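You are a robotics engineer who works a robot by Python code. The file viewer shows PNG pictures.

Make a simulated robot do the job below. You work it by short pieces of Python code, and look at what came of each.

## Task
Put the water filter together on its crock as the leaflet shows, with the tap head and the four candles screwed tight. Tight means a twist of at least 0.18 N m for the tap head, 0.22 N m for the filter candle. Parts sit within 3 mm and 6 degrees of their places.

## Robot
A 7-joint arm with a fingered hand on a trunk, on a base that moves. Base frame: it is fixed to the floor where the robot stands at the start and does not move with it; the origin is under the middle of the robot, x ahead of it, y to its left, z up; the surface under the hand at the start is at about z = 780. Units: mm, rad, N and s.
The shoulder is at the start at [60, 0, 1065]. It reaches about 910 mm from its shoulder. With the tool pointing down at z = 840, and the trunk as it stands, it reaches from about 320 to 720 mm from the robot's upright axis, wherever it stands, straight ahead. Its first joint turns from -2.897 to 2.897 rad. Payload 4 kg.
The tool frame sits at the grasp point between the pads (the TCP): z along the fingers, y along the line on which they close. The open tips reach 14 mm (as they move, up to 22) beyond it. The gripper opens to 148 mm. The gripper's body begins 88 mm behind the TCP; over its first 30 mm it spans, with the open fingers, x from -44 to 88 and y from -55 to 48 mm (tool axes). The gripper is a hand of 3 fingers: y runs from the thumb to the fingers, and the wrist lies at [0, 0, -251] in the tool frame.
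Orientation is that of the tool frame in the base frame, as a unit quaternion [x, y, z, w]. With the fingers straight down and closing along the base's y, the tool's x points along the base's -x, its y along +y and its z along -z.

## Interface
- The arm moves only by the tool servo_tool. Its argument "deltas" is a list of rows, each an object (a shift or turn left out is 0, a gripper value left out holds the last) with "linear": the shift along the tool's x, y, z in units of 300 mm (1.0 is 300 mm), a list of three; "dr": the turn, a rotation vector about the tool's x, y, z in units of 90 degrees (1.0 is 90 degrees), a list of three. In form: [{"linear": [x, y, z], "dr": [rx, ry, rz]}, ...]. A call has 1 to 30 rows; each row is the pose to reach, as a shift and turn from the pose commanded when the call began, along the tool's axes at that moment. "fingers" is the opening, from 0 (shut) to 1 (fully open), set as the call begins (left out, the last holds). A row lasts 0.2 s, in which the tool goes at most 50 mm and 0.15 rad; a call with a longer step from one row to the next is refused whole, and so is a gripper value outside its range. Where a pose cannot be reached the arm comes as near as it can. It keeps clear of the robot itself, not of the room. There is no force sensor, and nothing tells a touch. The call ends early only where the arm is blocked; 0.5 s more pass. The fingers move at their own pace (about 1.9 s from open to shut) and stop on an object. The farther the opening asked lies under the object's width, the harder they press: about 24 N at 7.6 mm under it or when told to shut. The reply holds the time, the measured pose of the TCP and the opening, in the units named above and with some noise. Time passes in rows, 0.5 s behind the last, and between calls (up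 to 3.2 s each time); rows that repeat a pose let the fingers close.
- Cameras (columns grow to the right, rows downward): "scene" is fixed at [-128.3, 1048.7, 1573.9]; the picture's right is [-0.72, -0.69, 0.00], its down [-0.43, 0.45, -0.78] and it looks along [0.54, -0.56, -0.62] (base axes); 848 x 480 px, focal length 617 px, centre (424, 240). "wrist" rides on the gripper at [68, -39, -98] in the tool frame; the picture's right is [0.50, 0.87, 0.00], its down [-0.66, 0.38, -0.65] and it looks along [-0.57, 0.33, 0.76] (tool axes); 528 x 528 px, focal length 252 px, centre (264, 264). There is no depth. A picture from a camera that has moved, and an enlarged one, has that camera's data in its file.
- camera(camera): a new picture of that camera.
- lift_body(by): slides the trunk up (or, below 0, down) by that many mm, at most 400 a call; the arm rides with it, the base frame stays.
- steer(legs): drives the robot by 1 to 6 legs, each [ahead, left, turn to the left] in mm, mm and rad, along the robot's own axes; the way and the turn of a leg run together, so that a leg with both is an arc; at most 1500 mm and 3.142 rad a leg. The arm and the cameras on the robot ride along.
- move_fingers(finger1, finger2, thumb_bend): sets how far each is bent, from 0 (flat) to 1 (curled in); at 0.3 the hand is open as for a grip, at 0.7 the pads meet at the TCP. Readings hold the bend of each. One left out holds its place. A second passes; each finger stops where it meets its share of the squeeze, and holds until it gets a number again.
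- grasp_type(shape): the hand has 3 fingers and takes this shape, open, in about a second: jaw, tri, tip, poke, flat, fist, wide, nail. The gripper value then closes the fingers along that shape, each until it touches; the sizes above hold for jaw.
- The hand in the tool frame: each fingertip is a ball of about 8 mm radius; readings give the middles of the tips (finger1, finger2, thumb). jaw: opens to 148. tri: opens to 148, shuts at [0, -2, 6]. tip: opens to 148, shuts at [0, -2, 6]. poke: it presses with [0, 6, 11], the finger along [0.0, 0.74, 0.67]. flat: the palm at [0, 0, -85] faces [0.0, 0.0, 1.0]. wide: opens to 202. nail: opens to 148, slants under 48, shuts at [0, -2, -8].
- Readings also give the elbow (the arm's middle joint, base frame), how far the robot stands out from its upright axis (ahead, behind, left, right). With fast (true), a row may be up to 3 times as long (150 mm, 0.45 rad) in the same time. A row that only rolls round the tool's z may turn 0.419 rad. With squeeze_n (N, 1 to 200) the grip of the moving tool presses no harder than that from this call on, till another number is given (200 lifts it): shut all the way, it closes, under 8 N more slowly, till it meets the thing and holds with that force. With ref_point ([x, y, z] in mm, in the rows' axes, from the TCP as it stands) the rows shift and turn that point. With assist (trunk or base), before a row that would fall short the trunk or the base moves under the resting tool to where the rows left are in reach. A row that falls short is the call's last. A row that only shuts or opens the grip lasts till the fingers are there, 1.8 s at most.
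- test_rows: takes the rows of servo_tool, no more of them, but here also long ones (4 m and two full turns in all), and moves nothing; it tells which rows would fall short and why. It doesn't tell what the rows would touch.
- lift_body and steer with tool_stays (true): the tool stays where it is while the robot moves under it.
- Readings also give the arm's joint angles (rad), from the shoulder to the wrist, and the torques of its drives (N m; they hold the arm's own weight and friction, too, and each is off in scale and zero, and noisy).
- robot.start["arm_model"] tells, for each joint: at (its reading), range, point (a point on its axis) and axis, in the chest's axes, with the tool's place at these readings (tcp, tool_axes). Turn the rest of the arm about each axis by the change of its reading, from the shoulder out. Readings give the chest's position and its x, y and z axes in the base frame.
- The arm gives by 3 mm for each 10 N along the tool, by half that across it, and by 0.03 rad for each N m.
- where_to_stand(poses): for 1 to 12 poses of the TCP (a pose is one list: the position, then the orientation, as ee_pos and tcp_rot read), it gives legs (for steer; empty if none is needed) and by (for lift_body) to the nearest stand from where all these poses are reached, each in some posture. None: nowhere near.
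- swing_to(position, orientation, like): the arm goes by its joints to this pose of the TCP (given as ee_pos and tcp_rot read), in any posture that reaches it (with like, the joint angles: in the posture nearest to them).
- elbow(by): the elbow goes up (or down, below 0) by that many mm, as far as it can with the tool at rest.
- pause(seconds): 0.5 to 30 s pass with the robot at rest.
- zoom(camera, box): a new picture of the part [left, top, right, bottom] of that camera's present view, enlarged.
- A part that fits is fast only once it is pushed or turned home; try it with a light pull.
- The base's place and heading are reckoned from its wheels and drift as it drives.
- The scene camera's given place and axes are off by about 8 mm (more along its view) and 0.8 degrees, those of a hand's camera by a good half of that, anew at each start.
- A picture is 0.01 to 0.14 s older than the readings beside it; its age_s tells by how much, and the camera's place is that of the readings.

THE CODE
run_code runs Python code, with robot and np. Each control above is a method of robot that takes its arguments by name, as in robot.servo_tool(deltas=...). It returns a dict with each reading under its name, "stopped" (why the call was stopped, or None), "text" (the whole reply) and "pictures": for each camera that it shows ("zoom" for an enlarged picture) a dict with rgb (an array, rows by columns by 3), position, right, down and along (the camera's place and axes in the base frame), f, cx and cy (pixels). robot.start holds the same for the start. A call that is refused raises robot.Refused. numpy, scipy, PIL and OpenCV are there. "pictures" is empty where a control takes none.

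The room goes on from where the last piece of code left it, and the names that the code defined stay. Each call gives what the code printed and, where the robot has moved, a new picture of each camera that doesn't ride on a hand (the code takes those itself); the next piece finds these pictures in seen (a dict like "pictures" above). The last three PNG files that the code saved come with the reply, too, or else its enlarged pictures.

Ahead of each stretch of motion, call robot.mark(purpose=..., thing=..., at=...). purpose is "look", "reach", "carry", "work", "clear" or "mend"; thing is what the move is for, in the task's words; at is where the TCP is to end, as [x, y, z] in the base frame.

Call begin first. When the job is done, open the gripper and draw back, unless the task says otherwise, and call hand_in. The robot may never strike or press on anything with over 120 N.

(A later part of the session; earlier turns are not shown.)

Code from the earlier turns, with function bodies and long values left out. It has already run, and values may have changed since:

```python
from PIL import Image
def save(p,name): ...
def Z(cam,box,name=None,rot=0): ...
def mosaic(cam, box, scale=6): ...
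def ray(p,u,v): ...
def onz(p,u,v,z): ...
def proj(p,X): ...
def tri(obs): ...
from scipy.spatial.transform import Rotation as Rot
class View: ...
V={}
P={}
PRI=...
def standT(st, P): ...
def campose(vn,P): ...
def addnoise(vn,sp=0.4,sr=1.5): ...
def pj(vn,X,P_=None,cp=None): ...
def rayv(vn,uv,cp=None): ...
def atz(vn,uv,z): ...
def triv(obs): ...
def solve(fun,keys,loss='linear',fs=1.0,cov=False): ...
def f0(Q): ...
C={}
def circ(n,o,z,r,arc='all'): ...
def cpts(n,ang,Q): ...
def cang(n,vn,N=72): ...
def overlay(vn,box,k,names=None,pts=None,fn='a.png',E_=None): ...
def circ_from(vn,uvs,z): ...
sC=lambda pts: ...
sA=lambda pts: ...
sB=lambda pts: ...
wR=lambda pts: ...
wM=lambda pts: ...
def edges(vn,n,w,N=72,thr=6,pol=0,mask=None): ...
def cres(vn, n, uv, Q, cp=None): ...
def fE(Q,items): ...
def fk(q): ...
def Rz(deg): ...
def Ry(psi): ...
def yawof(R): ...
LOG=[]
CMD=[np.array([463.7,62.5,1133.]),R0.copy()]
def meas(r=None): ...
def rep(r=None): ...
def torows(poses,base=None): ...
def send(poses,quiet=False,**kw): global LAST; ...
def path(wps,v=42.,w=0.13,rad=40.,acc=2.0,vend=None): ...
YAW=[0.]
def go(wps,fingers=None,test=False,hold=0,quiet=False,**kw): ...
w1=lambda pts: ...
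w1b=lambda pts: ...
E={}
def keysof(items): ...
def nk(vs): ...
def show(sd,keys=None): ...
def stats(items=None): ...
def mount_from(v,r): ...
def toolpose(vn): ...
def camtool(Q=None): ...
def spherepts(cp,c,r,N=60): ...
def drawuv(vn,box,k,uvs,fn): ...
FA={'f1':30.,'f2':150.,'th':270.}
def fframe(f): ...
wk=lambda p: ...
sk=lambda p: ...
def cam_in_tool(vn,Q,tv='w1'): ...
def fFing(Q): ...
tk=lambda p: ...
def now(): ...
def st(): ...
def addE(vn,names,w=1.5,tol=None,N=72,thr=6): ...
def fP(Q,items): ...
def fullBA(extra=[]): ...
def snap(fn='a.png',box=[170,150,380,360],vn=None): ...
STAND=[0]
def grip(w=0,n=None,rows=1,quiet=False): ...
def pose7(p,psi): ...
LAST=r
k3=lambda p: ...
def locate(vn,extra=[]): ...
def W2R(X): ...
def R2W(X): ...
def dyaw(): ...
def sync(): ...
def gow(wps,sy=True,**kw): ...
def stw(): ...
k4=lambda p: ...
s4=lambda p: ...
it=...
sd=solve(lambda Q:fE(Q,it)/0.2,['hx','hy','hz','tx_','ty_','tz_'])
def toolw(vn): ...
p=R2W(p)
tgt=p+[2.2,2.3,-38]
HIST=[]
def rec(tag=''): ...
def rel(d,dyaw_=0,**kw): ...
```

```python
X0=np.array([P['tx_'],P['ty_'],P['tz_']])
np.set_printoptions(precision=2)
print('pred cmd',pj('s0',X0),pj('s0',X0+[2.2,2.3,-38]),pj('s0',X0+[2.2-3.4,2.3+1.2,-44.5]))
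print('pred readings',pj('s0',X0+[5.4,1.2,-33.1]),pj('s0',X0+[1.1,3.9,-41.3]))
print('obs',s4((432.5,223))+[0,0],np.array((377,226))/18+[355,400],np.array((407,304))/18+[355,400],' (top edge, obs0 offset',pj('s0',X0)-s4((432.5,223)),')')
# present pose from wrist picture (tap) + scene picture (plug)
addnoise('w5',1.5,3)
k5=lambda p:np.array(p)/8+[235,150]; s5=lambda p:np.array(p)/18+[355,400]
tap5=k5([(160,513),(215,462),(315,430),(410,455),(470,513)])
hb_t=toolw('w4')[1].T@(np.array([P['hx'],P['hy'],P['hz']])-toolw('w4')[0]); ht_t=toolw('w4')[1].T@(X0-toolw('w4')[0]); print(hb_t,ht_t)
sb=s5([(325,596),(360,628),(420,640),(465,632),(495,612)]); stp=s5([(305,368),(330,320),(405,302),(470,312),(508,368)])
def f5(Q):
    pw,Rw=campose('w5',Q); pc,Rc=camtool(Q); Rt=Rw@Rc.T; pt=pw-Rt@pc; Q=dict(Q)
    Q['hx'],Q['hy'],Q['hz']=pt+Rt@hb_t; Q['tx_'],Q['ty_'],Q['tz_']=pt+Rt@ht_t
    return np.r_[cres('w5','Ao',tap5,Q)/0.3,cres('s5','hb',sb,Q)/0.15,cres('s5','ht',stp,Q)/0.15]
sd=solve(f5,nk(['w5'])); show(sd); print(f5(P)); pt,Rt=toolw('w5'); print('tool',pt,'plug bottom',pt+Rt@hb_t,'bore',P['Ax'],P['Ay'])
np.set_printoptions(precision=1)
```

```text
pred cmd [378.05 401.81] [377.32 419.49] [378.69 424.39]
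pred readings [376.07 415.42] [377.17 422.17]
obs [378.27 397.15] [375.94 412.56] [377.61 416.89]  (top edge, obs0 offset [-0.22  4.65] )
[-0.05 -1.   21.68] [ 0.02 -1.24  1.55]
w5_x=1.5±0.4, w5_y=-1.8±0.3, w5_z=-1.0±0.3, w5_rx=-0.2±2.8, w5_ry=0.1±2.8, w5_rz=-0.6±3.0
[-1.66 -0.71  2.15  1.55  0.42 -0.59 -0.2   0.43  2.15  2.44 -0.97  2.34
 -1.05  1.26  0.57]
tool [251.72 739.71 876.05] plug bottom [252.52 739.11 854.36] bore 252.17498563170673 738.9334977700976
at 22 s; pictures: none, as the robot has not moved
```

```python
for vn in ['w0','w1','w2','w3','w4','w5']:
    for k in 'xyz': PRI[f'{vn}_{k}']=(0,1.0); PRI[f'{vn}_r{k}']=(0,2.5)
def addnoise(vn,sp=1.0,sr=2.5):
    for k in 'xyz':
        P[f'{vn}_{k}']=0.;P[f'{vn}_r{k}']=0.;PRI[f'{vn}_{k}']=(0,sp);PRI[f'{vn}_r{k}']=(0,sr)
r=rel([-0.3,-0.2,-10.3],v=4); rec()
V['s6']=View('scene',6,[340,390,420,465]);V['w6']=View('wrist',6,[235,150,320,275],stand=1)
overlay('w6',[235,150,320,275],7,names=[],fn='a.png'); overlay('s6',[355,400,405,455],16,names=['Ao'],fn='b.png')
```

```text
t 22.9 pos [247.7 745.9 865.7] yaw 42.9 tilt(mrad) [4.9 4.1] cmd-pos [-0.8  2.   1.5] w 14.0 stop None
   q [-0.66, 0.7, 0.48, 2.08, -0.65, 0.52, -0.68] tq [0.14, -14.68, 2.46, -3.62, -0.14, -0.01, 0.03]
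   WORLD [251.  740.1 865.9] yaw 42.6 tilt [2.6 5.2] | act-cmd [ 1.5 -0.2 -1.3] [ 5.2 -2.6 -1.8]
at 23 s; pictures: scene, a.png, b.png
```

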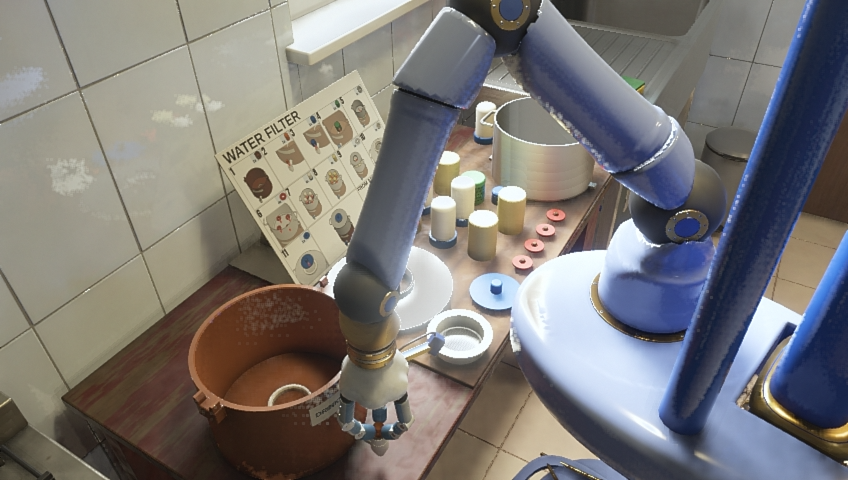

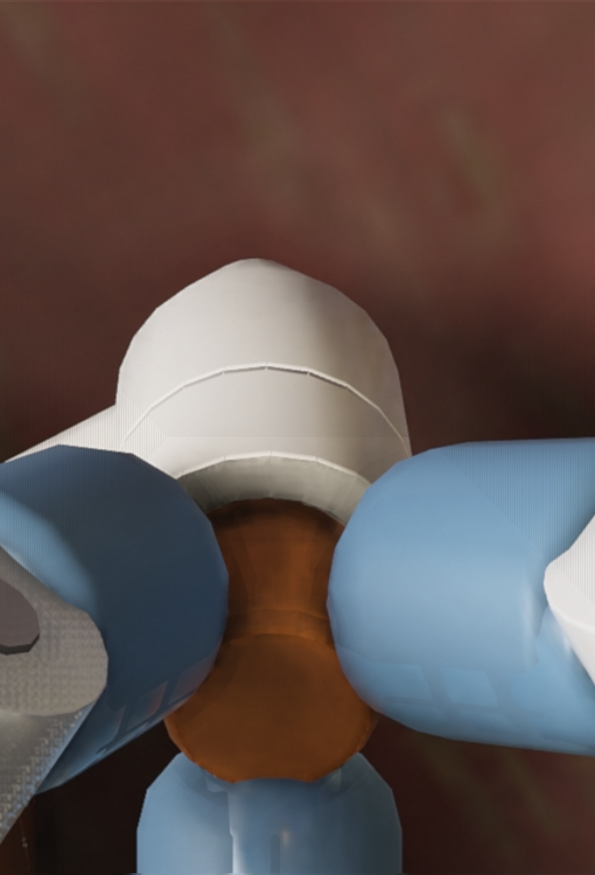

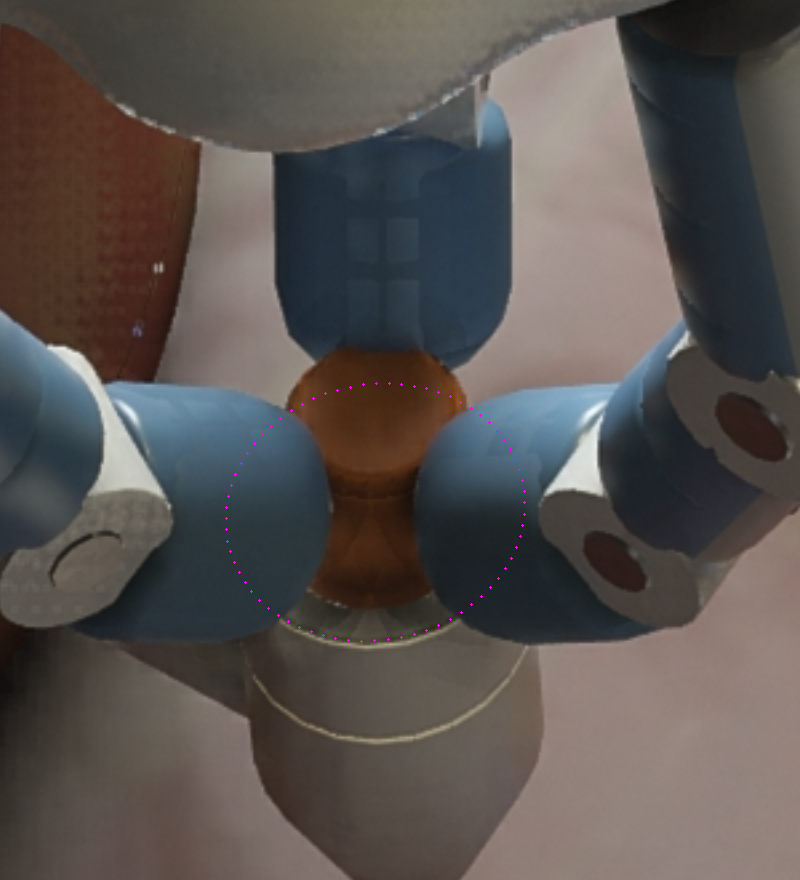

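```python
robot.mark(purpose='clear',thing='orange tap plug',at=[252,739,866])
r=grip(28); rec()
V['s7']=View('scene',6,[340,390,420,465]);V['w7']=View('wrist',6,[235,150,320,275],stand=1)
overlay('w7',[235,150,320,275],7,names=[],fn='a.png'); overlay('s7',[355,400,405,455],16,names=['Ao'],pts=[[252.2,738.9,861.7],[252.2,738.9,865.]],fn='b.png')
```

```text
t 24.2 pos [247.8 746.  865.8] yaw 42.9 tilt(mrad) [4.9 4.1] cmd-pos [-0.9  1.9  1.4] w 27.4 stop None
   q [-0.66, 0.69, 0.48, 2.08, -0.65, 0.52, -0.68] tq [0.58, -14.03, 2.92, -3.69, -0.1, 0.08, 0.02]
   tips [ 19.    9.6   5.7 -17.9  10.5   4.7  -0.2 -22.3   6.3] bend [0.63, 0.63, 0.63]
   WORLD [251.  740.2 866.2] yaw 42.6 tilt [2.7 5.7] | act-cmd [ 1.5 -0.1 -1. ] [ 5.7 -2.7 -1.7]
at 24 s; pictures: scene, a.png, b.png
```

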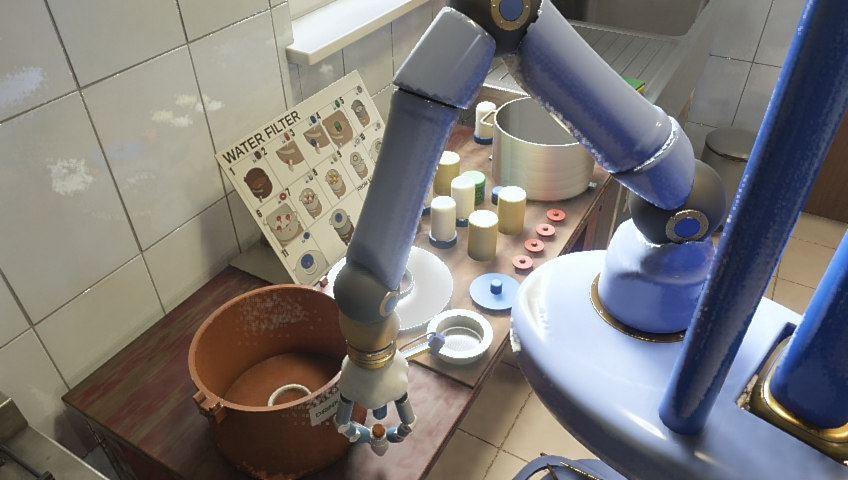

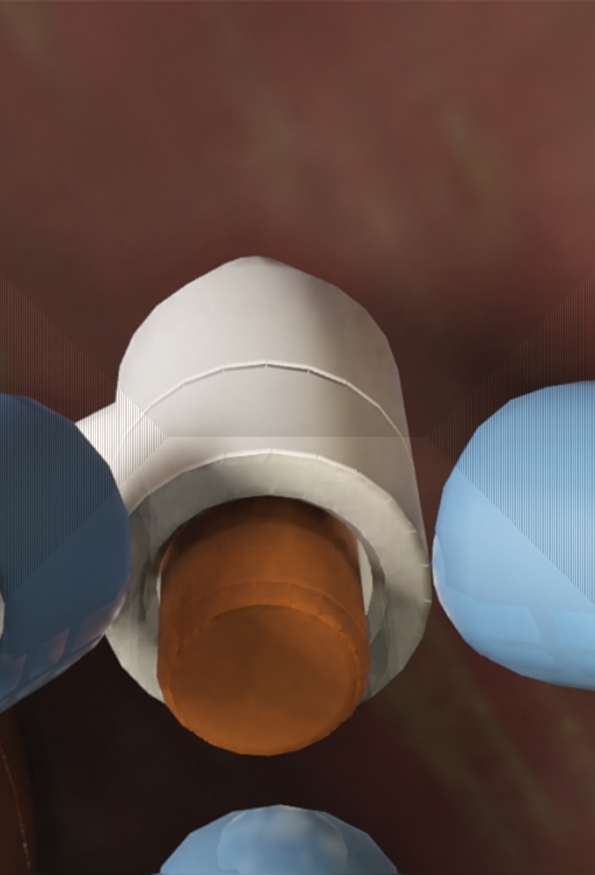

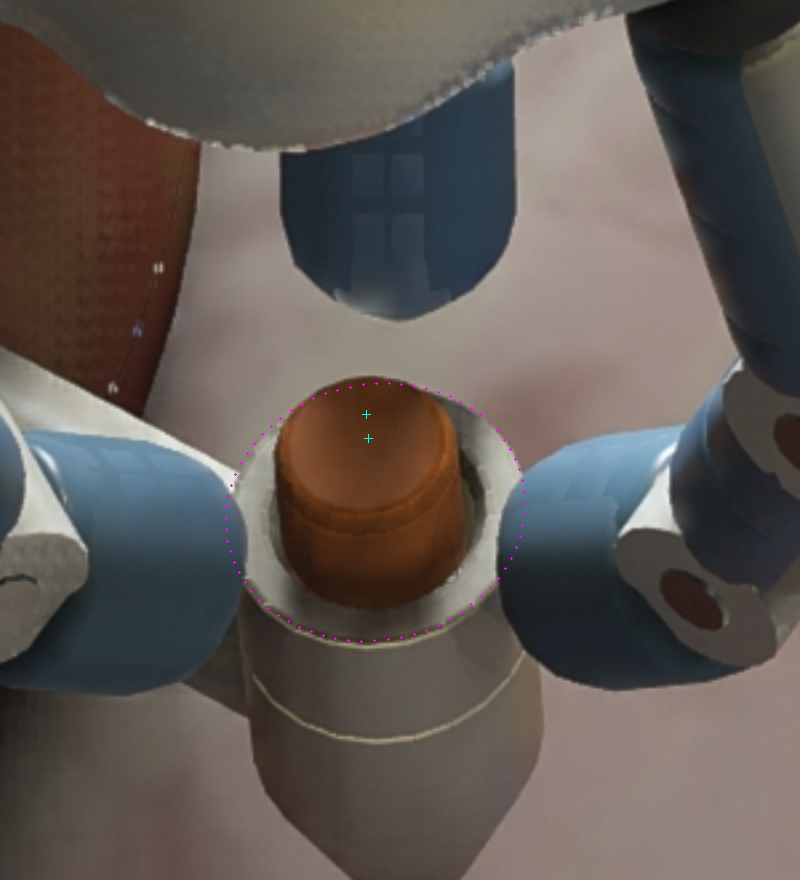

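```python
Image.fromarray(V['s0'].render([455,162,520,212],16)).save('a.png')
Image.fromarray(V['w0'].render([250,145,315,235],11)).save('b.png')
Image.fromarray(V['s0'].render([255,85,335,175],12)).save('c.png')
```

```text
at 24 s; pictures: a.png, b.png, c.png
```

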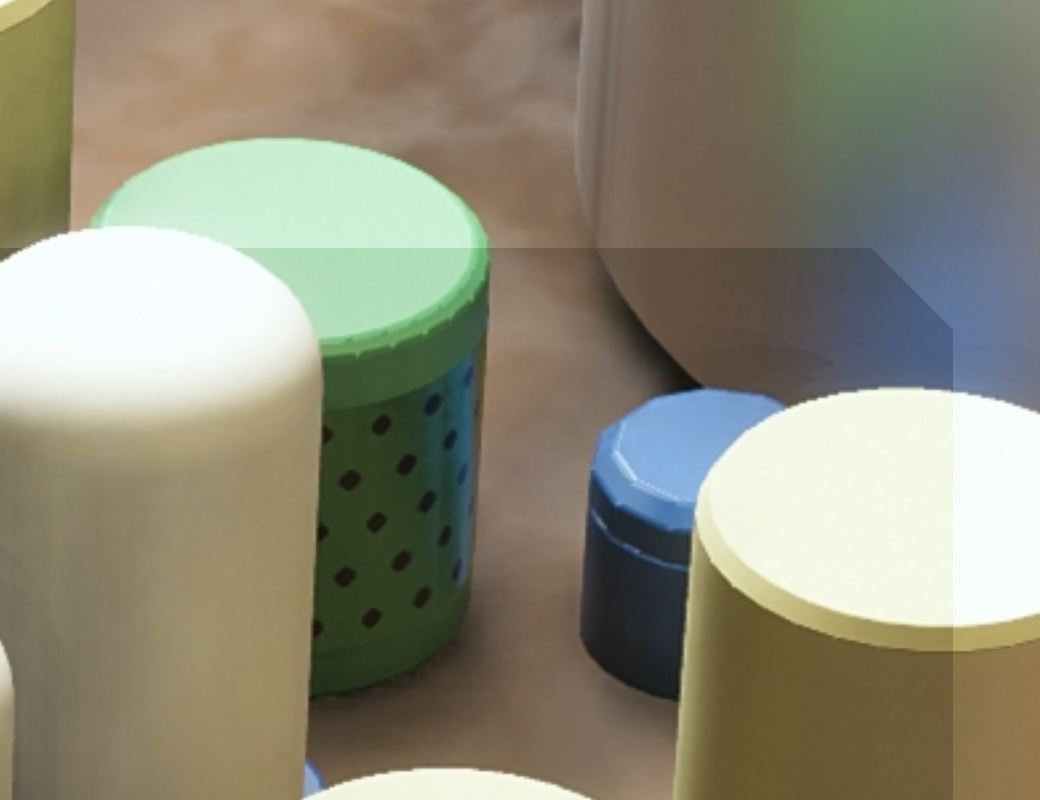

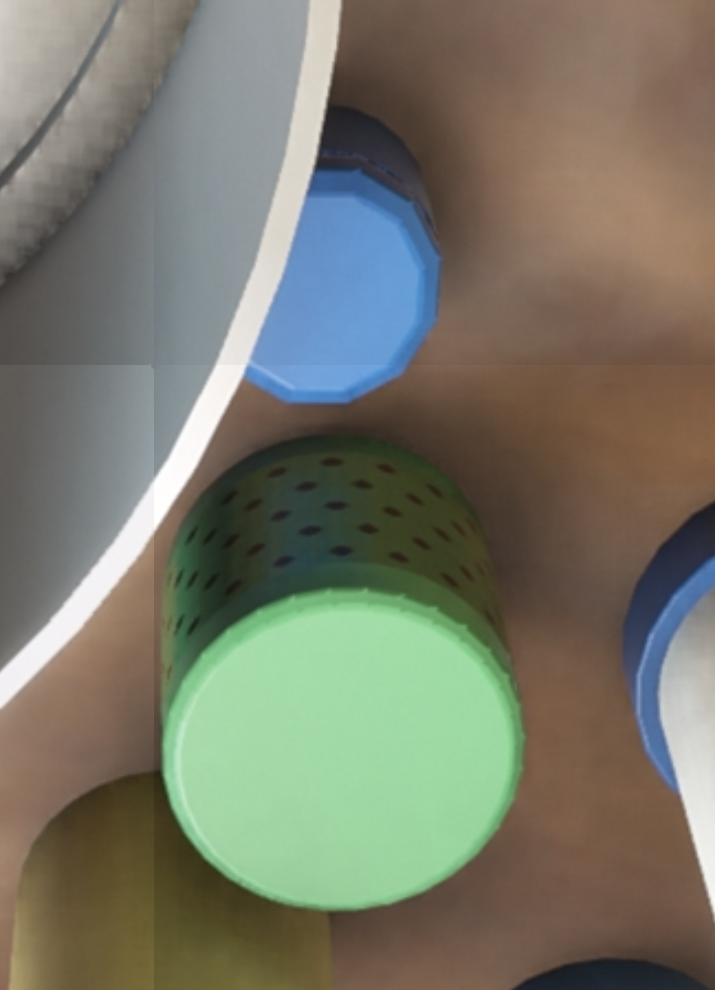

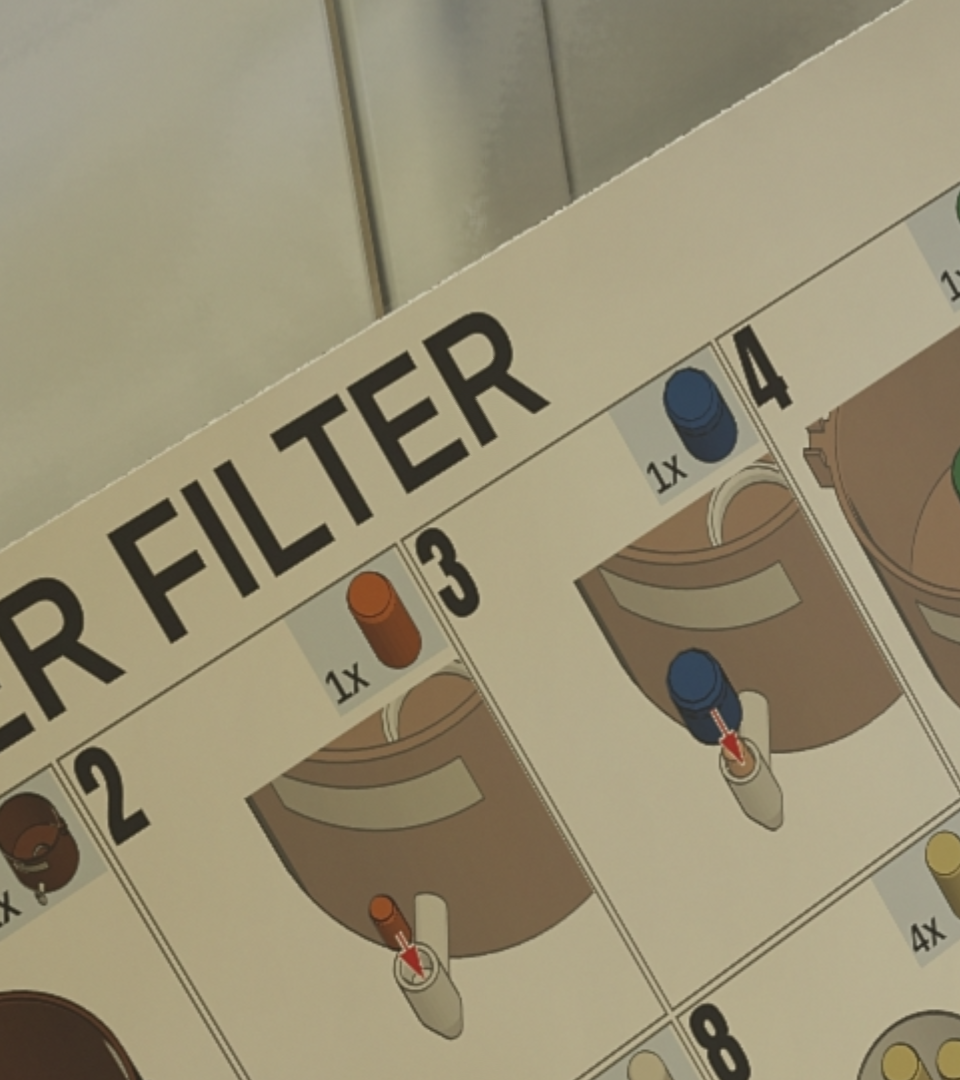

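```python
ka=lambda p:np.array(p)/16+[455,162]; kb=lambda p:np.array(p)/11+[250,145]
P.update(Hx=515.,Hy=130.,zH=826.,rH=17.,rHb=17.5,rG=26.,zG2=853.,rGb=25.)
circ('Ht','H','zH','rH'); circ('Hb','H','zb','rHb','near'); circ('Gt','G','zG2','rG'); circ('Gb','G','zb','rGb','near')
E[('s0','Ht')]=ka([(590,470),(608,503),(645,527),(690,533),(600,432),(650,398)]); E[('w0','Ht')]=kb([(360,168),(410,203),(440,260),(435,320),(403,374),(348,402),(287,402),(246,378)])
E[('s0','Hb')]=ka([(581,635),(595,665),(635,690),(675,699)]); E[('w0','Hb')]=kb([(335,106),(380,122),(412,160)])
E[('s0','Gt')]=ka([(92,222),(130,178),(490,258),(470,303),(400,346),(330,358),(460,197)]); E[('w0','Gt')]=kb([(163,750),(225,630),(345,589),(470,630),(524,745),(470,860),(340,909),(215,865)])
E[('s0','Gb')]=ka([(315,697),(380,684),(440,655),(468,620)]);E[('w0','Gb')]=kb([(170,560),(230,472),(330,435),(420,460),(480,530)])
it=[(k,v) for k,v in E.items() if k[1] in('Ht','Hb','Gt','Gb')]
sd=solve(lambda Q:fE(Q,it)/0.3,['Hx','Hy','zH','rH','rHb','Gx','Gy','zG2','rG','rGb']); show(sd); stats(it)
P['C4x'],P['C4y']=circ_from('s0',sC([(563,325),(590,351),(632,360),(672,352)]),P['zb'])[:2]
print('C4',P['C4x'],P['C4y'])
print('candle top',triv([('s0',sC((380,695))),('w0',wR((680,1060)))]),triv([('s0',sC((499,575))),('w0',wR((456,1000)))]))
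for n in ['P','S1','C2','G','S3']: print(n,np.hypot(P[n+'x']-P['Hx'],P[n+'y']-P['Hy']),np.degrees(np.arctan2(P[n+'y']-P['Hy'],P[n+'x']-P['Hx'])))
print('handles',[triv([('s0',sC(a)),('w0',wM(b))]) for a,b in [((610,222),(575,712)),((680,157),(436,675))]])
print(atz('s0',sC([(1405,335),(1360,413),(1262,397),(1330,315)]),922),atz('s0',sC([(1290,598),(660,440)]),812))
```

```text
Hx=519.3±0.2, Hy=116.3±0.3, zH=821.3±0.4, rH=17.8±0.2, rHb=17.5±0.3, Gx=569.7±0.3, Gy=150.4±0.2, zG2=851.4±0.4, rG=27.8±0.2, rGb=26.6±0.3
s0/Ht:6 0.15; w0/Ht:8 0.12; s0/Hb:4 0.06; w0/Hb:3 0.07; s0/Gt:7 0.05; w0/Gt:8 0.07; s0/Gb:4 0.46; w0/Gb:5 0.19
C4 720.9610516526952 -84.46510897918688
candle top (array([520. , 302.8, 889.3]), array([1.4, 1.4])) (array([537.7, 222.2, 890.4]), array([0.7, 0.7]))
P 147.88871190054397 -93.59895653620723
S1 96.51690042384743 140.8650167859414
C2 113.70197529829781 80.99859415212683
G 60.89946560902745 34.054923379680645
S3 126.53229675680912 19.83690395387361
handles [(array([643.4,  33. , 915.5]), array([0.4, 0.4])), (array([660.5, -33.5, 911.9]), array([1.2, 1.2]))]
[[368.2 -80.1 922. ]
 [352.  -20.4 922. ]
 [383.1  -7.3 922. ]
 [395.9 -75.2 922. ]] [[383.7 -60.5 812. ]
 [632.7   7.1 812. ]]
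at 24 s; pictures: none, as the robot has not moved
```

```python
def capRZ(vn,f,uv,d):
    er,et=fframe(f); pos,dd=rayv(vn,np.array(uv,float),camtool()); t=(d-pos@et)/(dd@et); X=pos+t*dd; return np.array([X@er,X[2]])
for nm,vn,a,b,c,d in [('148','w0',wR((1341,1077)),wR((1188,720)),wM((208,731)),wM((253,519))),('33','w1',w1b((1165,677)),wk((1070,208)),w1b((349,669)),wk((183,278))),('14','w4',np.array((879,567))/2.2,np.array((728,497))/2.2,np.array((346,556))/2.2,np.array((512,520))/2.2)]:
    p1,p2,t1,t2=capRZ(vn,'f1',a,-P['d1']),capRZ(vn,'f1',b,-P['d2']),capRZ(vn,'th',c,10.5),capRZ(vn,'th',d,9.3)
    print(nm,'f1',p1,p2,np.linalg.norm(p1-p2),'thumb',t1,t2,np.linalg.norm(t1-t2))
```

```text
148 f1 [ 66.1 -49.9] [ 77.5 -18. ] 33.8145330949857 thumb [ 65.7 -50.6] [ 78.  -19.5] 33.477106366079845
33 f1 [ 52.4 -43. ] [ 40.6 -11.4] 33.71526225338182 thumb [ 54.5 -44.7] [ 35.6 -17. ] 33.50628963170625
14 f1 [ 44.6 -41.3] [ 29.5 -10.7] 34.03926233122372 thumb [ 47.7 -42.4] [ 26.3 -16.9] 33.34171294050548
at 24 s; pictures: none, as the robot has not moved
```

```python
from scipy.optimize import fsolve
def finger(rt):
    f=lambda x:[38.6+45.8*np.sin(x[0])+33.8*np.sin(x[0]-x[1])+23.7*np.sin(x[0]-1.57*x[1])-rt,-86.7+45.8*np.cos(x[0])+33.8*np.cos(x[0]-x[1])+23.7*np.cos(x[0]-1.57*x[1])-5.8]
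    a,b=fsolve(f,[0.35,0.6]); p0=np.array([38.6,-86.7]);p1=p0+45.8*np.array([np.sin(a),np.cos(a)]);p2=p1+33.8*np.array([np.sin(a-b),np.cos(a-b)])
    return np.array([p0,p1,p2,[rt,5.8]])
for w in [14,33,48,60,80,110,148]: print(w,finger(w/2+8)[1:3].ravel())
def handpts(w):
    F=finger(w/2+8); out=[];rad=[];lab=[]
    for f in FA:
        G=F.copy()
        if f=='th' and w<100: G[1]+=[2.3,-1.5]; G[2]+=[-3,-5]
        er,et=fframe(f)
        for j in range(3):
            for t in np.linspace(0,1,6):
                q=G[j]*(1-t)+G[j+1]*t
                for s in (-2,2): out.append(er*q[0]+[0,0,q[1]]+et*s*(1 if (j<2 or t<0.7) else 0)); rad.append(9.5 if j==0 else 8.3); lab.append(f+str(j))
    for z,r in [(-85,47),(-95,49),(-110,48),(-125,42),(-140,36),(-170,37),(-200,42),(-251,48)]:
        for a in np.radians(np.arange(0,360,10)): out.append([r*np.cos(a),r*np.sin(a),z]);rad.append(0);lab.append('palm')
    for r_,z,rr in [(84,-103,15),(92,-112,15),(65,-108,8)]: out.append([r_*.866,-r_*.5,z]);rad.append(rr);lab.append('cam')
    return np.array(out),np.array(rad),np.array(lab)
def obst():
    o={}
    for n,(r,z) in dict(S1=(28.5,879),S2=(28.5,879),S3=(28.5,879),S4=(28.5,879),C1=(24,897),C2=(24,897),C3=(24,897),C4=(24,897),G=(27.8,853),H=(17.8,823),T=(55,826),K=(48.7,805),L=(120.4,805)).items():
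        if n not in GONE: o[n]=(P[n+'x'],P[n+'y'],0,r,z)
    o['R']=(P['Rx'],P['Ry'],110.5,117.6,942)
    if 'P' not in GONE: o['P']=(P['Px'],P['Py'],114.5,117.6,943)
    o['board']=(400,300,0,3000,793.3)
    o.update(EXTRA); return o
GONE=set(); EXTRA={}
def clear(p,R,w,skip=(),thr=25,sweep=0):
    X,rad,lab=handpts(w); X=X@R.T+p; res=[]
    if sweep: X=np.concatenate([X+[0,0,z] for z in np.arange(0,sweep,6)]); n_=len(X)//len(rad); rad=np.tile(rad,n_);lab=np.tile(lab,n_)
    for n,(x,y,r0,r1,z) in obst().items():
        if n in skip: continue
        rr=np.hypot(X[:,0]-x,X[:,1]-y); dr=np.maximum(rr-r1,(r0-rr) if r0 else -1e9); dz=X[:,2]-z
        d=np.where((dr>0)&(dz>0),np.hypot(dr,dz),np.maximum(dr,dz))-rad; i=d.argmin()
        if d[i]<thr: res.append((round(float(d[i]),1),n,str(lab[i])))
    return sorted(res)
def Rt(psi,tdir=0,tilt=0):
    # hand leans (its wrist moves) towards world direction tdir
    a=np.radians(tdir); return Rot.from_rotvec(np.radians(tilt)*np.array([-np.sin(a),np.cos(a),0])).as_matrix()@Ry(psi)
for tl in [12,14,16]:
    R=Rt(-63.6,86.4,tl); p=np.array([P['Hx'],P['Hy'],812.5])-R[:,2]*5.8
    print(tl,clear(p,R,46,skip=['H'],sweep=150))
for tl in [0,14]:
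  for a in [0,15,20,25,30,35,40,45]:
    R=Rz(a)@Rt(42.1,192.1,tl); p=np.array([P['Ax'],P['Ay'],860])-R[:,2]*5.8; R2=Rz(-a)@Rt(42.1,192.1,tl); p2=np.array([P['Ax'],P['Ay'],860])-R2[:,2]*5.8
    print(tl,a,clear(p,R,42,thr=40),clear(p2,R2,42,thr=40))
```

```text
14 [ 46.2 -41.5  31.8 -11. ]
33 [ 52.7 -43.1  40.7 -11.5]
48 [ 57.  -44.7  47.2 -12.4]
60 [ 59.9 -46.1  52.1 -13.2]
80 [ 63.7 -48.4  59.7 -14.8]
110 [ 67.  -50.8  69.3 -17. ]
148 [ 64.3 -48.8  76.4 -17.2]
12 [(3.2, 'P', 'palm'), (4.5, 'board', 'f12'), (10.1, 'G', 'f12'), (14.8, 'C2', 'f10'), (16.2, 'S1', 'cam')]
14 [(3.4, 'board', 'f12'), (6.7, 'P', 'palm'), (10.1, 'G', 'f12'), (13.6, 'C2', 'f10'), (13.9, 'S1', 'cam')]
16 [(2.4, 'board', 'f12'), (8.1, 'P', 'f22'), (10.1, 'G', 'f12'), (11.5, 'S1', 'cam'), (12.4, 'C2', 'f10')]
0 0 [(9.2, 'R', 'palm')] [(9.2, 'R', 'palm')]
0 15 [(4.1, 'R', 'th0')] [(5.3, 'R', 'f20')]
0 20 [(-0.1, 'R', 'th0')] [(1.2, 'R', 'f20')]
0 25 [(-4.0, 'R', 'th0')] [(-2.5, 'R', 'f20')]
0 30 [(-7.5, 'R', 'th0')] [(-5.8, 'R', 'f20')]
0 35 [(-10.6, 'R', 'th0')] [(-8.7, 'R', 'f20')]
0 40 [(-12.9, 'R', 'th0')] [(-11.1, 'R', 'f20')]
0 45 [(-12.5, 'R', 'th0')] [(-13.0, 'R', 'f20')]
14 0 [(27.2, 'R', 'f22')] [(27.2, 'R', 'f22')]
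14 15 [(17.5, 'R', 'th0')] [(16.9, 'R', 'f21')]
14 20 [(13.2, 'R', 'th0')] [(13.8, 'R', 'f21')]
14 25 [(9.1, 'R', 'th0')] [(10.2, 'R', 'f20')]
14 30 [(5.3, 'R', 'th0')] [(6.6, 'R', 'f20')]
14 35 [(1.7, 'R', 'th0')] [(3.2, 'R', 'f20')]
14 40 [(-1.6, 'R', 'th0')] [(0.1, 'R', 'f20')]
14 45 [(-4.4, 'R', 'th0')] [(-2.6, 'R', 'f20')]
at 24 s; pictures: none, as the robot has not moved
```

```python
def RS(s): return Rot.from_rotvec([np.radians(s[4]),np.radians(s[5]),0]).as_matrix()@Ry(s[3])
def state_of(p,R,yref):
    z=-R[:,2]; ax=np.cross([0,0,1],z); an=np.arctan2(np.linalg.norm(ax),z[2]); rv=ax/(np.linalg.norm(ax)+1e-12)*an
    y=yawof(Rot.from_rotvec(-rv).as_matrix()@R); y+=360*np.round((yref-y)/360)
    return np.r_[p,y,np.degrees(rv[:2])]
def TV(tdir,tilt): a=np.radians(tdir); return tilt*np.array([-np.sin(a),np.cos(a)])
def S(p,yaw,tv=(0,0)): return np.r_[np.asarray(p,float),yaw,tv]
CS=[None]   # commanded state, world frame
def rebase(p=None):
    pp,R=now(); Rb,_=standT(STAND[0],P); CS[0]=state_of(R2W(pp) if p is None else np.array(p,float),Rb@R,CS[0][3] if CS[0] is not None else 42.)
def mkpath(wps,v=42.,w=0.135,rad=50.,acc=2.0):
    Q=[CS[0]]; sp=[]
    for W in wps:
        if isinstance(W,tuple): Q.append(W[0]); sp.append(W[1])
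        else: Q.append(W); sp.append(v)
    Q=np.array(Q); pts=[Q[0]];spd=[sp[0]]; cur=Q[0]
    def line(a,b,s):
        for t in np.linspace(0,1,60)[1:]: pts.append(a+(b-a)*t);spd.append(s)
    for i in range(1,len(Q)):
        if i<len(Q)-1:
            l1=np.linalg.norm(Q[i,:3]-Q[i-1,:3])+1e-6;l2=np.linalg.norm(Q[i+1,:3]-Q[i,:3])+1e-6
            rr=rad[i-1] if np.ndim(rad) else rad
            a=Q[i]+(Q[i-1]-Q[i])*min(rr/l1,.5); b=Q[i]+(Q[i+1]-Q[i])*min(rr/l2,.5)
            line(cur,a,sp[i-1])
            for t in np.linspace(0,1,40)[1:]: pts.append((1-t)**2*a+2*t*(1-t)*Q[i]+t*t*b);spd.append(sp[i-1]*(1-t)+sp[i]*t)
            cur=b
        else: line(cur,Q[i],sp[i-1])
    pts=np.array(pts);spd=np.array(spd); d=np.diff(pts,axis=0)
    dt=np.maximum(np.linalg.norm(d[:,:3],axis=1)/spd[1:],np.linalg.norm(np.radians(d[:,3:]),axis=1)/w)+1e-9; T=np.r_[0,np.cumsum(dt)]
    L=T[-1]; a=min(acc,L); n=max(1,int(np.ceil(L+a))); tt=np.linspace(0,n,n*20+1)
    vv=np.clip(np.minimum(tt,n-tt)/a,0,1); ss=np.r_[0,np.cumsum((vv[1:]+vv[:-1])/2)]; ss=ss/ss[-1]*L
    return np.stack([np.interp(ss[20::20],T,pts[:,j]) for j in range(6)],1)
def rows_of(o): return torows([(s[:3],RS(s)) for s in o],base=(CS[0][:3],RS(CS[0])))
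def run(o,fingers=None,quiet=False,**kw):
    global LAST
    if fingers is not None: kw['fingers']=float(np.clip(fingers/148,0,1))
    i=0
    while i<len(o):
        j=min(len(o),i+30)
        while abs(o[j-1][3]-CS[0][3])>177: j-=1
        r=robot.servo_tool(deltas=rows_of(o[i:j]),**kw); LAST=r; LOG.append({k:v for k,v in r.items() if k!='pictures'})
        CS[0]=np.array(o[j-1]); kw.pop('fingers',None); i=j
        if r['stopped'] or 'short' in r['text']: print('STOPPED',r['text']); break
    if not quiet: info()
    return r
def info():
    p,R=now(); Rb,_=standT(STAND[0],P); s=state_of(R2W(p),Rb@R,CS[0][3]); e=R2W(LAST['ee_pos'])
    HIST.append(dict(cs=CS[0].copy(),s=s,e=e,q=np.array(LAST['joint angles']),tq=np.array(LAST['joint torques']),stand=STAND[0]))
    print('t',LAST['time_s'],'cmd',CS[0],'cam-cmd',s-CS[0],'ee-cmd',e-CS[0][:3],'w',LAST['width'])
    print('    q',np.round(LAST['joint angles'],2).tolist(),'tq',np.round(LAST['joint torques'],2).tolist())
    return s
def mv(wps,fingers=None,test=False,chk=None,skip=(),**kw):
    pk={k:kw.pop(k) for k in ['v','w','rad','acc'] if k in kw}
    o=mkpath(wps,**pk)
    if chk is not None or test:
        best={}
        oo=np.r_[[CS[0]],o]; oo=np.stack([np.interp(np.arange(0,len(oo)-0.99,0.25),np.arange(len(oo)),oo[:,j]) for j in range(6)],1)
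        for s in oo:
            for d,n,l in clear(s[:3],RS(s),chk or fingers or LAST['width'],skip=skip,thr=15):
                if d<best.get(n,(99,))[0]: best[n]=(d,l,s[:3].round().tolist())
        print('rows',len(o),'clear',best)
    if test:
        k=int(np.ceil(len(o)/29)); print(robot.test_rows(deltas=rows_of(list(o[::k])+[o[-1]]))['text']); return o
    return run(o,fingers,**kw)
def grip(w=0,n=None,rows=1,quiet=False):
    kw={'squeeze_n':n} if n else {}
    r=run([CS[0]]*rows,fingers=w,quiet=quiet,**kw)
    if not quiet: print('    tips',np.array(r['fingertips']).ravel())
    return r
def at_tips(c,yaw,tv=(0,0)):
    s=S(c,yaw,tv); s[:3]-=RS(s)[:,2]*5.8; return s
rebase([251.4,739.6,865.8]); print(CS[0])
gH=at_tips([P['Hx'],P['Hy'],812.5],-63.6,TV(86.4,14)); print(gH)
up=lambda s,dz:s+np.array([0,0,dz,0,0,0])
wps=[S([249,738,945],42.6),S([390,430,990],-15,TV(86.4,7)),up(gH,165)+[0,6,0,0,0,0],(up(gH,60),28)]
o=mv(wps,fingers=46,test=True,rad=[35,120,45])
```

```text
[251.4 739.6 865.8  42.6   0.3  -0.2]
[519.4 117.7 818.1 -63.6 -14.    0.9]
rows 23 clear {'R': (9.7, 'palm', [251.0, 740.0, 866.0]), 'P': (7.7, 'f22', [519.0, 118.0, 878.0])}
every row is in reach
fingertips at the last pose, as now bent (base frame): [[520.0, 145.0, 869.0], [538.0, 114.0, 878.0], [500.0, 115.0, 877.0]]
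at 24 s; pictures: scene
```

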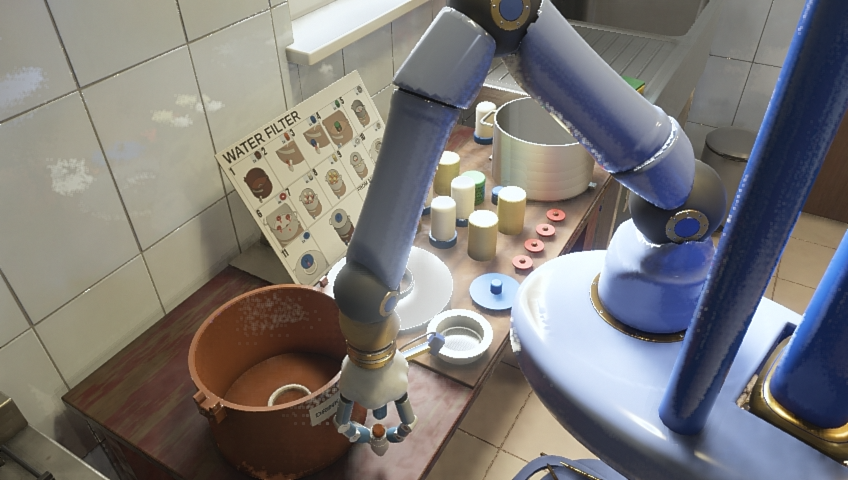

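```python
robot.mark(purpose='reach',thing='tap head',at=gH[:3].round().tolist())
wps=[S([249,738,945],42.6),S([390,430,990],-15,TV(86.4,7)),up(gH,165)+[0,8,0,0,0,0],(up(gH,62)+[0,2,0,0,0,0],28)]
r=mv(wps,fingers=46,rad=[35,120,45])
def wview(vn,box=[0,0,528,400],sc=3,fine=None):
    V[vn]=View('wrist',sc,box,stand=STAND[0]); addnoise(vn)
    if fine: V[vn].cover(fine,6)
wview('w8',fine=[220,130,330,250])
overlay('w8',[0,0,528,440],2.6,fn='a.png')
```

```text
t 29.1 cmd [519.4 119.7 880.1 -63.6 -14.    0.9] cam-cmd [-0.   0.5  4.   0.5 -0.4  0.1] ee-cmd [ 0.8 -1.   1. ] w 44.7
    q [0.38, 0.82, -0.06, 1.61, -0.32, 0.65, -0.64] tq [0.41, -18.97, -0.43, -4.6, -0.28, 0.02, 0.05]
at 29 s; pictures: scene, a.png
```

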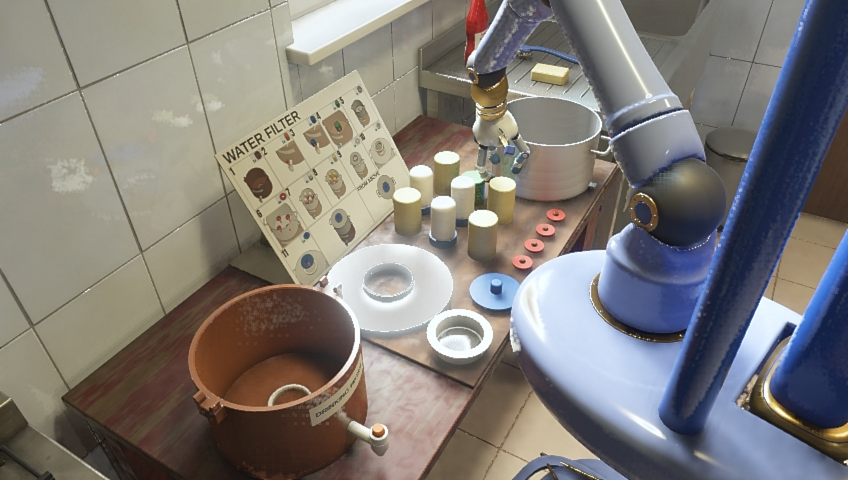

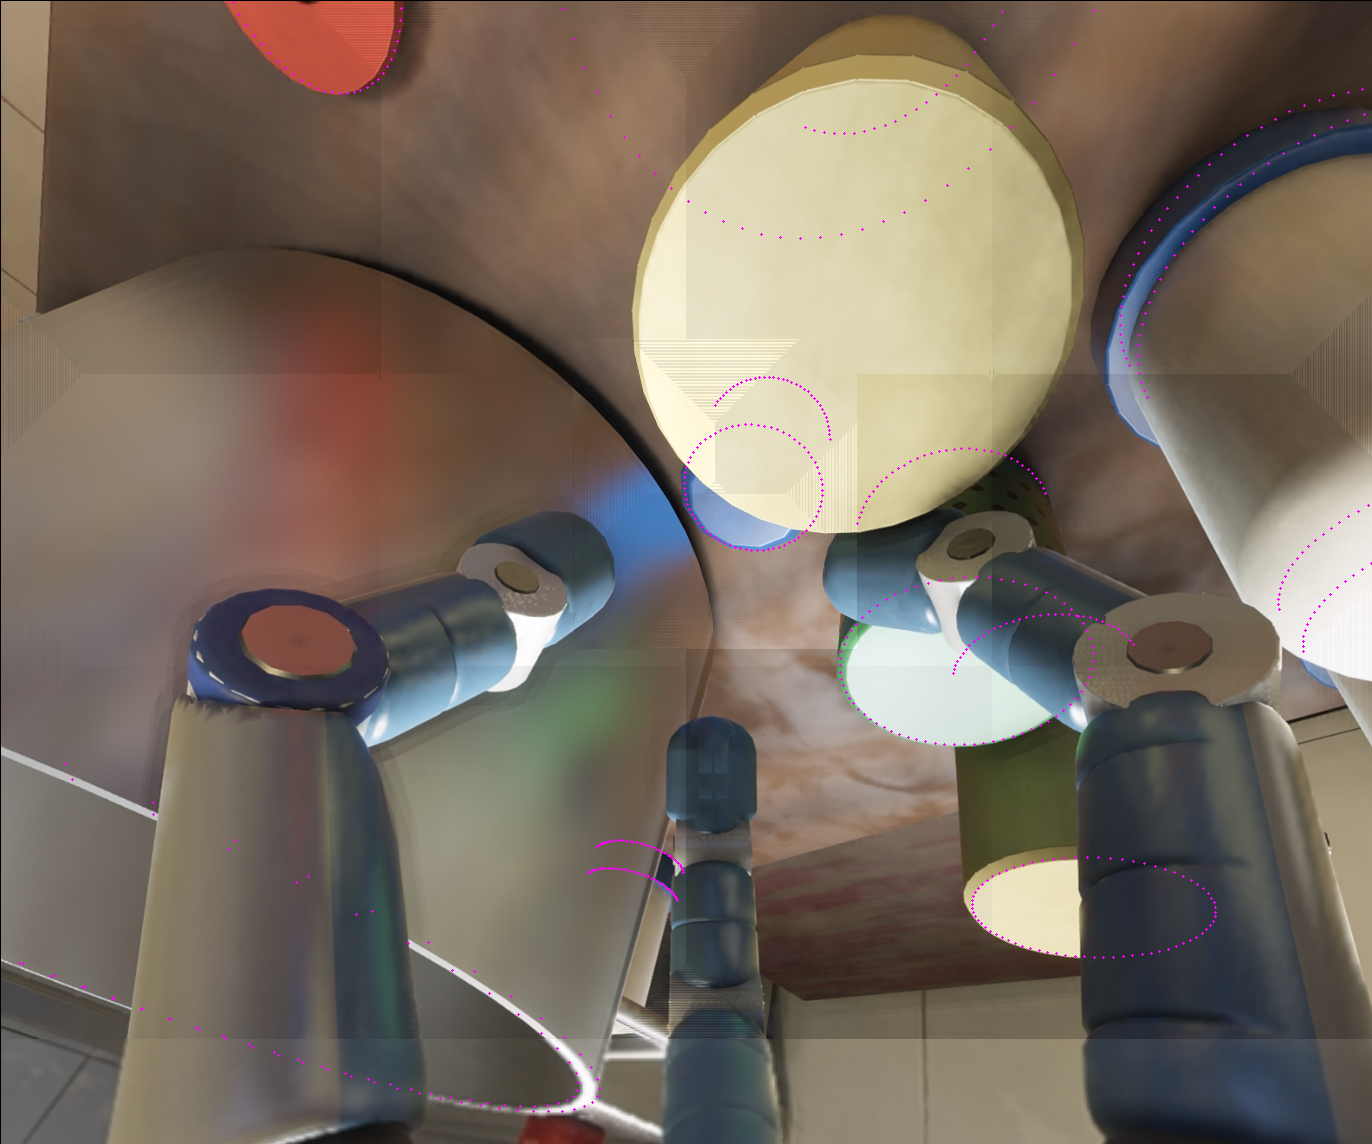

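```python
print(LAST['text'])
V['s8']=View('scene',6,[380,90,600,290])
overlay('s8',[380,90,600,290],6,fn='a.png')
k8=lambda p:np.array(p)/2.6
print(circ_from('w8',k8([(641,330),(700,165),(870,79),(1030,135),(1073,270),(1000,455),(830,532),(690,468)]),P['zS']))
```

```text
time_s: 29.1
ee_pos: [521.1, 127.9, 881.1]
tcp_rot: [0.517, 0.847, -0.112, 0.058]
width: 44.7
shape: jaw
bend: [0.58, 0.58, 0.58]
fingertips: [[27.0, 15.1, 6.1], [-26.0, 15.7, 5.9], [-0.9, -31.2, 6.3]]
joint angles: [0.379, 0.822, -0.063, 1.613, -0.318, 0.646, -0.637]
joint torques: [0.41, -18.97, -0.43, -4.6, -0.28, 0.02, 0.05]
elbow: [313.3, 293.1, 1344.8]
joints allow a turn about the tool's z of: [4.538, -2.793]
trunk travel left (down, up): [-580.0, 10.0]
robot x, y, heading: [1.0, 391.9, 0.004]
stands out: [583.0, 285.0, 339.0, 307.0]
chest position: [-1.0, 394.7, 1143.8]
chest axes: [[1.0, 0.0079, -0.0002], [-0.0079, 1.0, 0.0], [0.0002, 0.0, 1.0]]
[481.8 161.5  27.1   0.3]
at 29 s; pictures: a.png
```

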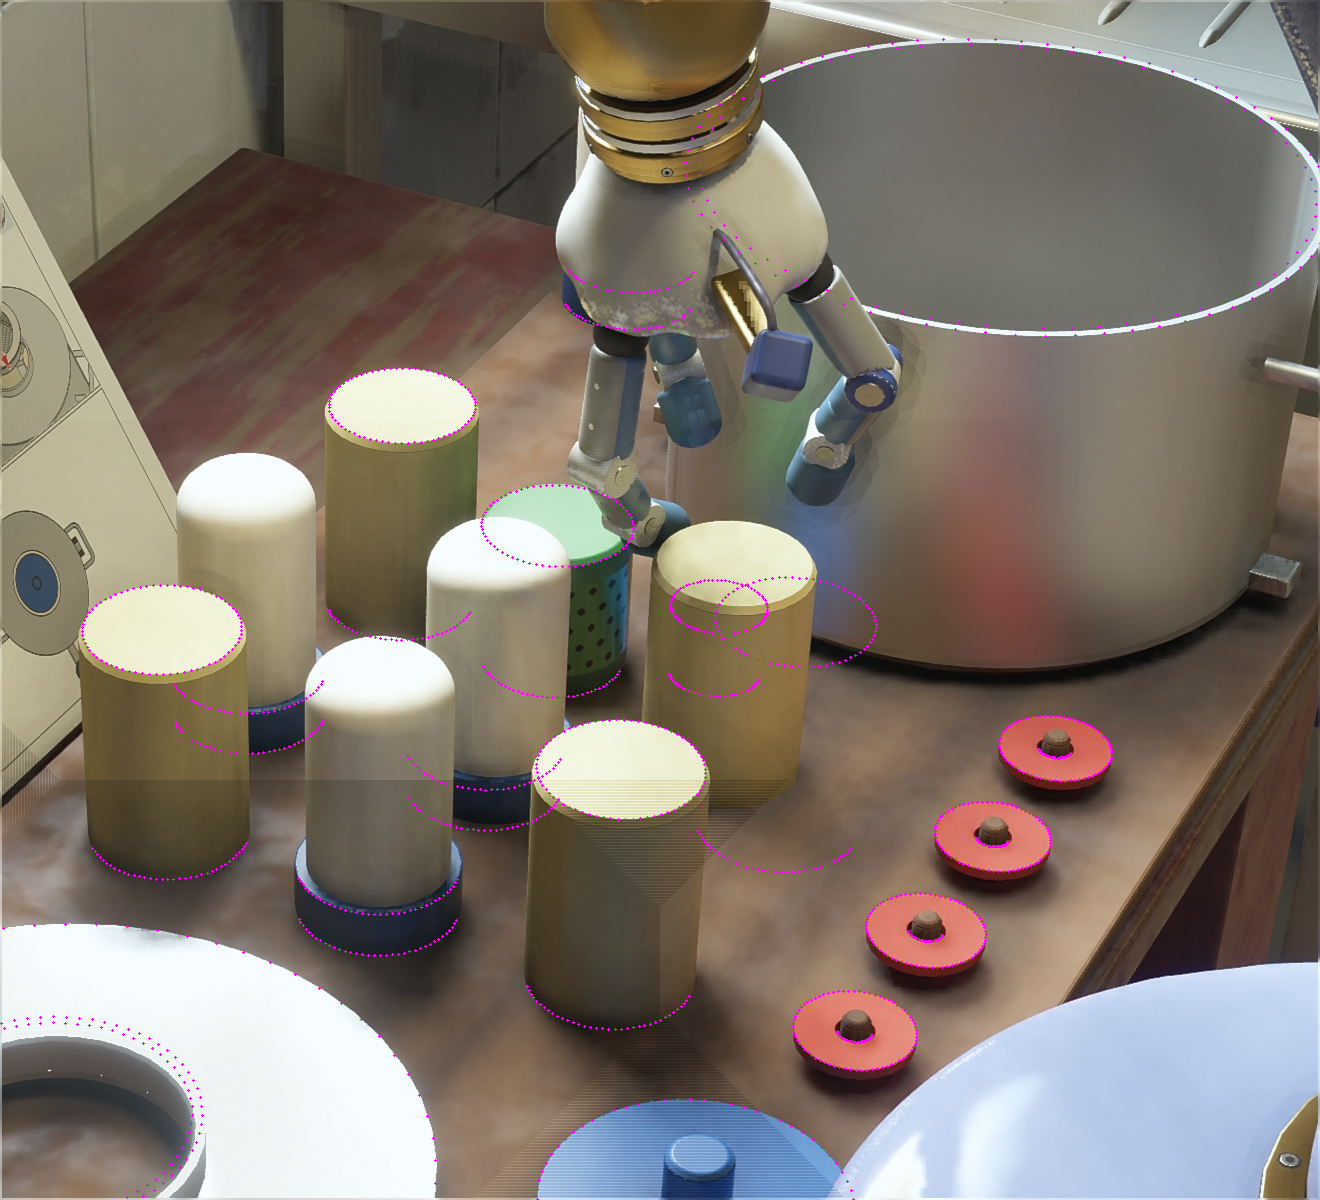

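```python
# keep the old sleeve observations under a separate name
for k in list(E):
    if k[1] in('St1','Sb1'): E[(k[0],k[1]+'old')]=E.pop(k)
P['S0x'],P['S0y']=P['S1x'],P['S1y']; circ('St1old','S0','zS','rSt'); circ('Sb1old','S0','zb','rS','near')
P['S1x'],P['S1y']=481.8,161.5
P['C2x'],P['C2y']=circ_from('s0',sC([(455,848),(495,854),(530,848)]),P['zb'])[:2] if False else (535.5,222.5)
for w_ in (2.5,1.0):
    addE('s8',['St1'],w_); addE('w8',['St1','W1','St3','Gt','Ht'],w_,thr=5)
    it=[(k,v) for k,v in E.items() if k[0] in('s8','w8') and len(v)]
    sd=solve(lambda Q:fE(Q,it)/0.4,nk(['w8'])+['S1x','S1y'],loss='cauchy',fs=1); show(sd); stats(it)
def toolstate(vn): pt,R=toolw(vn); return state_of(pt,R,CS[0][3])
print('tool-cmd',toolstate('w8')-CS[0])
for dy in [0,-2,-4,-6]:
  for tl in [14,15]:
    g=at_tips([P['Hx'],P['Hy'],812.5],-63.6+dy,TV(86.4+dy,tl)); print(dy,tl,clear(g[:3],RS(g),45,skip=['H'],sweep=66,thr=15))
overlay('w8',[200,100,400,300],5,fn='a.png',names=['Ht','Gt','St1','Hb'])
```

```text
w8_x=0.6±0.2, w8_y=0.1±0.2, w8_z=-0.4±0.1, w8_rx=3.8±1.4, w8_ry=0.2±0.8, w8_rz=-0.9±0.7, S1x=482.4±0.1, S1y=161.6±0.1
s8/St1:72 0.13; w8/St1:70 0.26; w8/W1:22 0.20; w8/St3:37 0.14; w8/Gt:45 0.50; w8/Ht:34 0.49
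w8_x=0.7±0.2, w8_y=-0.0±0.2, w8_z=-0.3±0.1, w8_rx=4.8±1.3, w8_ry=0.5±0.8, w8_rz=-0.9±0.7, S1x=482.5±0.1, S1y=161.6±0.1
s8/St1:72 0.15; w8/St1:71 0.24; w8/W1:28 0.13; w8/St3:37 0.20; w8/Gt:38 0.21; w8/Ht:34 0.28
tool-cmd [ 0.6  0.8  3.4  0.4 -0.1  0.2]
0 14 [(0.7, 'S1', 'f12'), (3.5, 'board', 'f12'), (6.7, 'P', 'palm'), (7.5, 'C2', 'f10'), (10.1, 'G', 'f12')]
0 15 [(0.7, 'S1', 'f12'), (3.0, 'board', 'f12'), (6.9, 'C2', 'f10'), (8.0, 'P', 'f22'), (10.1, 'G', 'f12')]
-2 14 [(2.2, 'S1', 'f12'), (3.5, 'board', 'f12'), (6.6, 'P', 'f22'), (7.3, 'C2', 'f10'), (8.8, 'G', 'f12')]
-2 15 [(2.2, 'S1', 'f12'), (3.0, 'board', 'f12'), (6.7, 'C2', 'f10'), (6.9, 'P', 'f22'), (8.8, 'G', 'f12')]
-4 14 [(3.5, 'board', 'f12'), (3.6, 'S1', 'f12'), (5.1, 'P', 'f21'), (7.2, 'C2', 'f10'), (7.4, 'G', 'f12')]
-4 15 [(3.0, 'board', 'f12'), (3.6, 'S1', 'f12'), (5.5, 'P', 'f22'), (6.6, 'C2', 'f10'), (7.4, 'G', 'f12')]
-6 14 [(3.5, 'board', 'f12'), (3.7, 'P', 'f21'), (5.0, 'S1', 'f12'), (6.0, 'G', 'f12'), (7.2, 'C2', 'f10')]
-6 15 [(3.0, 'board', 'f12'), (4.1, 'P', 'f21'), (5.0, 'S1', 'f12'), (6.0, 'G', 'f12'), (6.6, 'C2', 'f10')]
at 29 s; pictures: a.png
```

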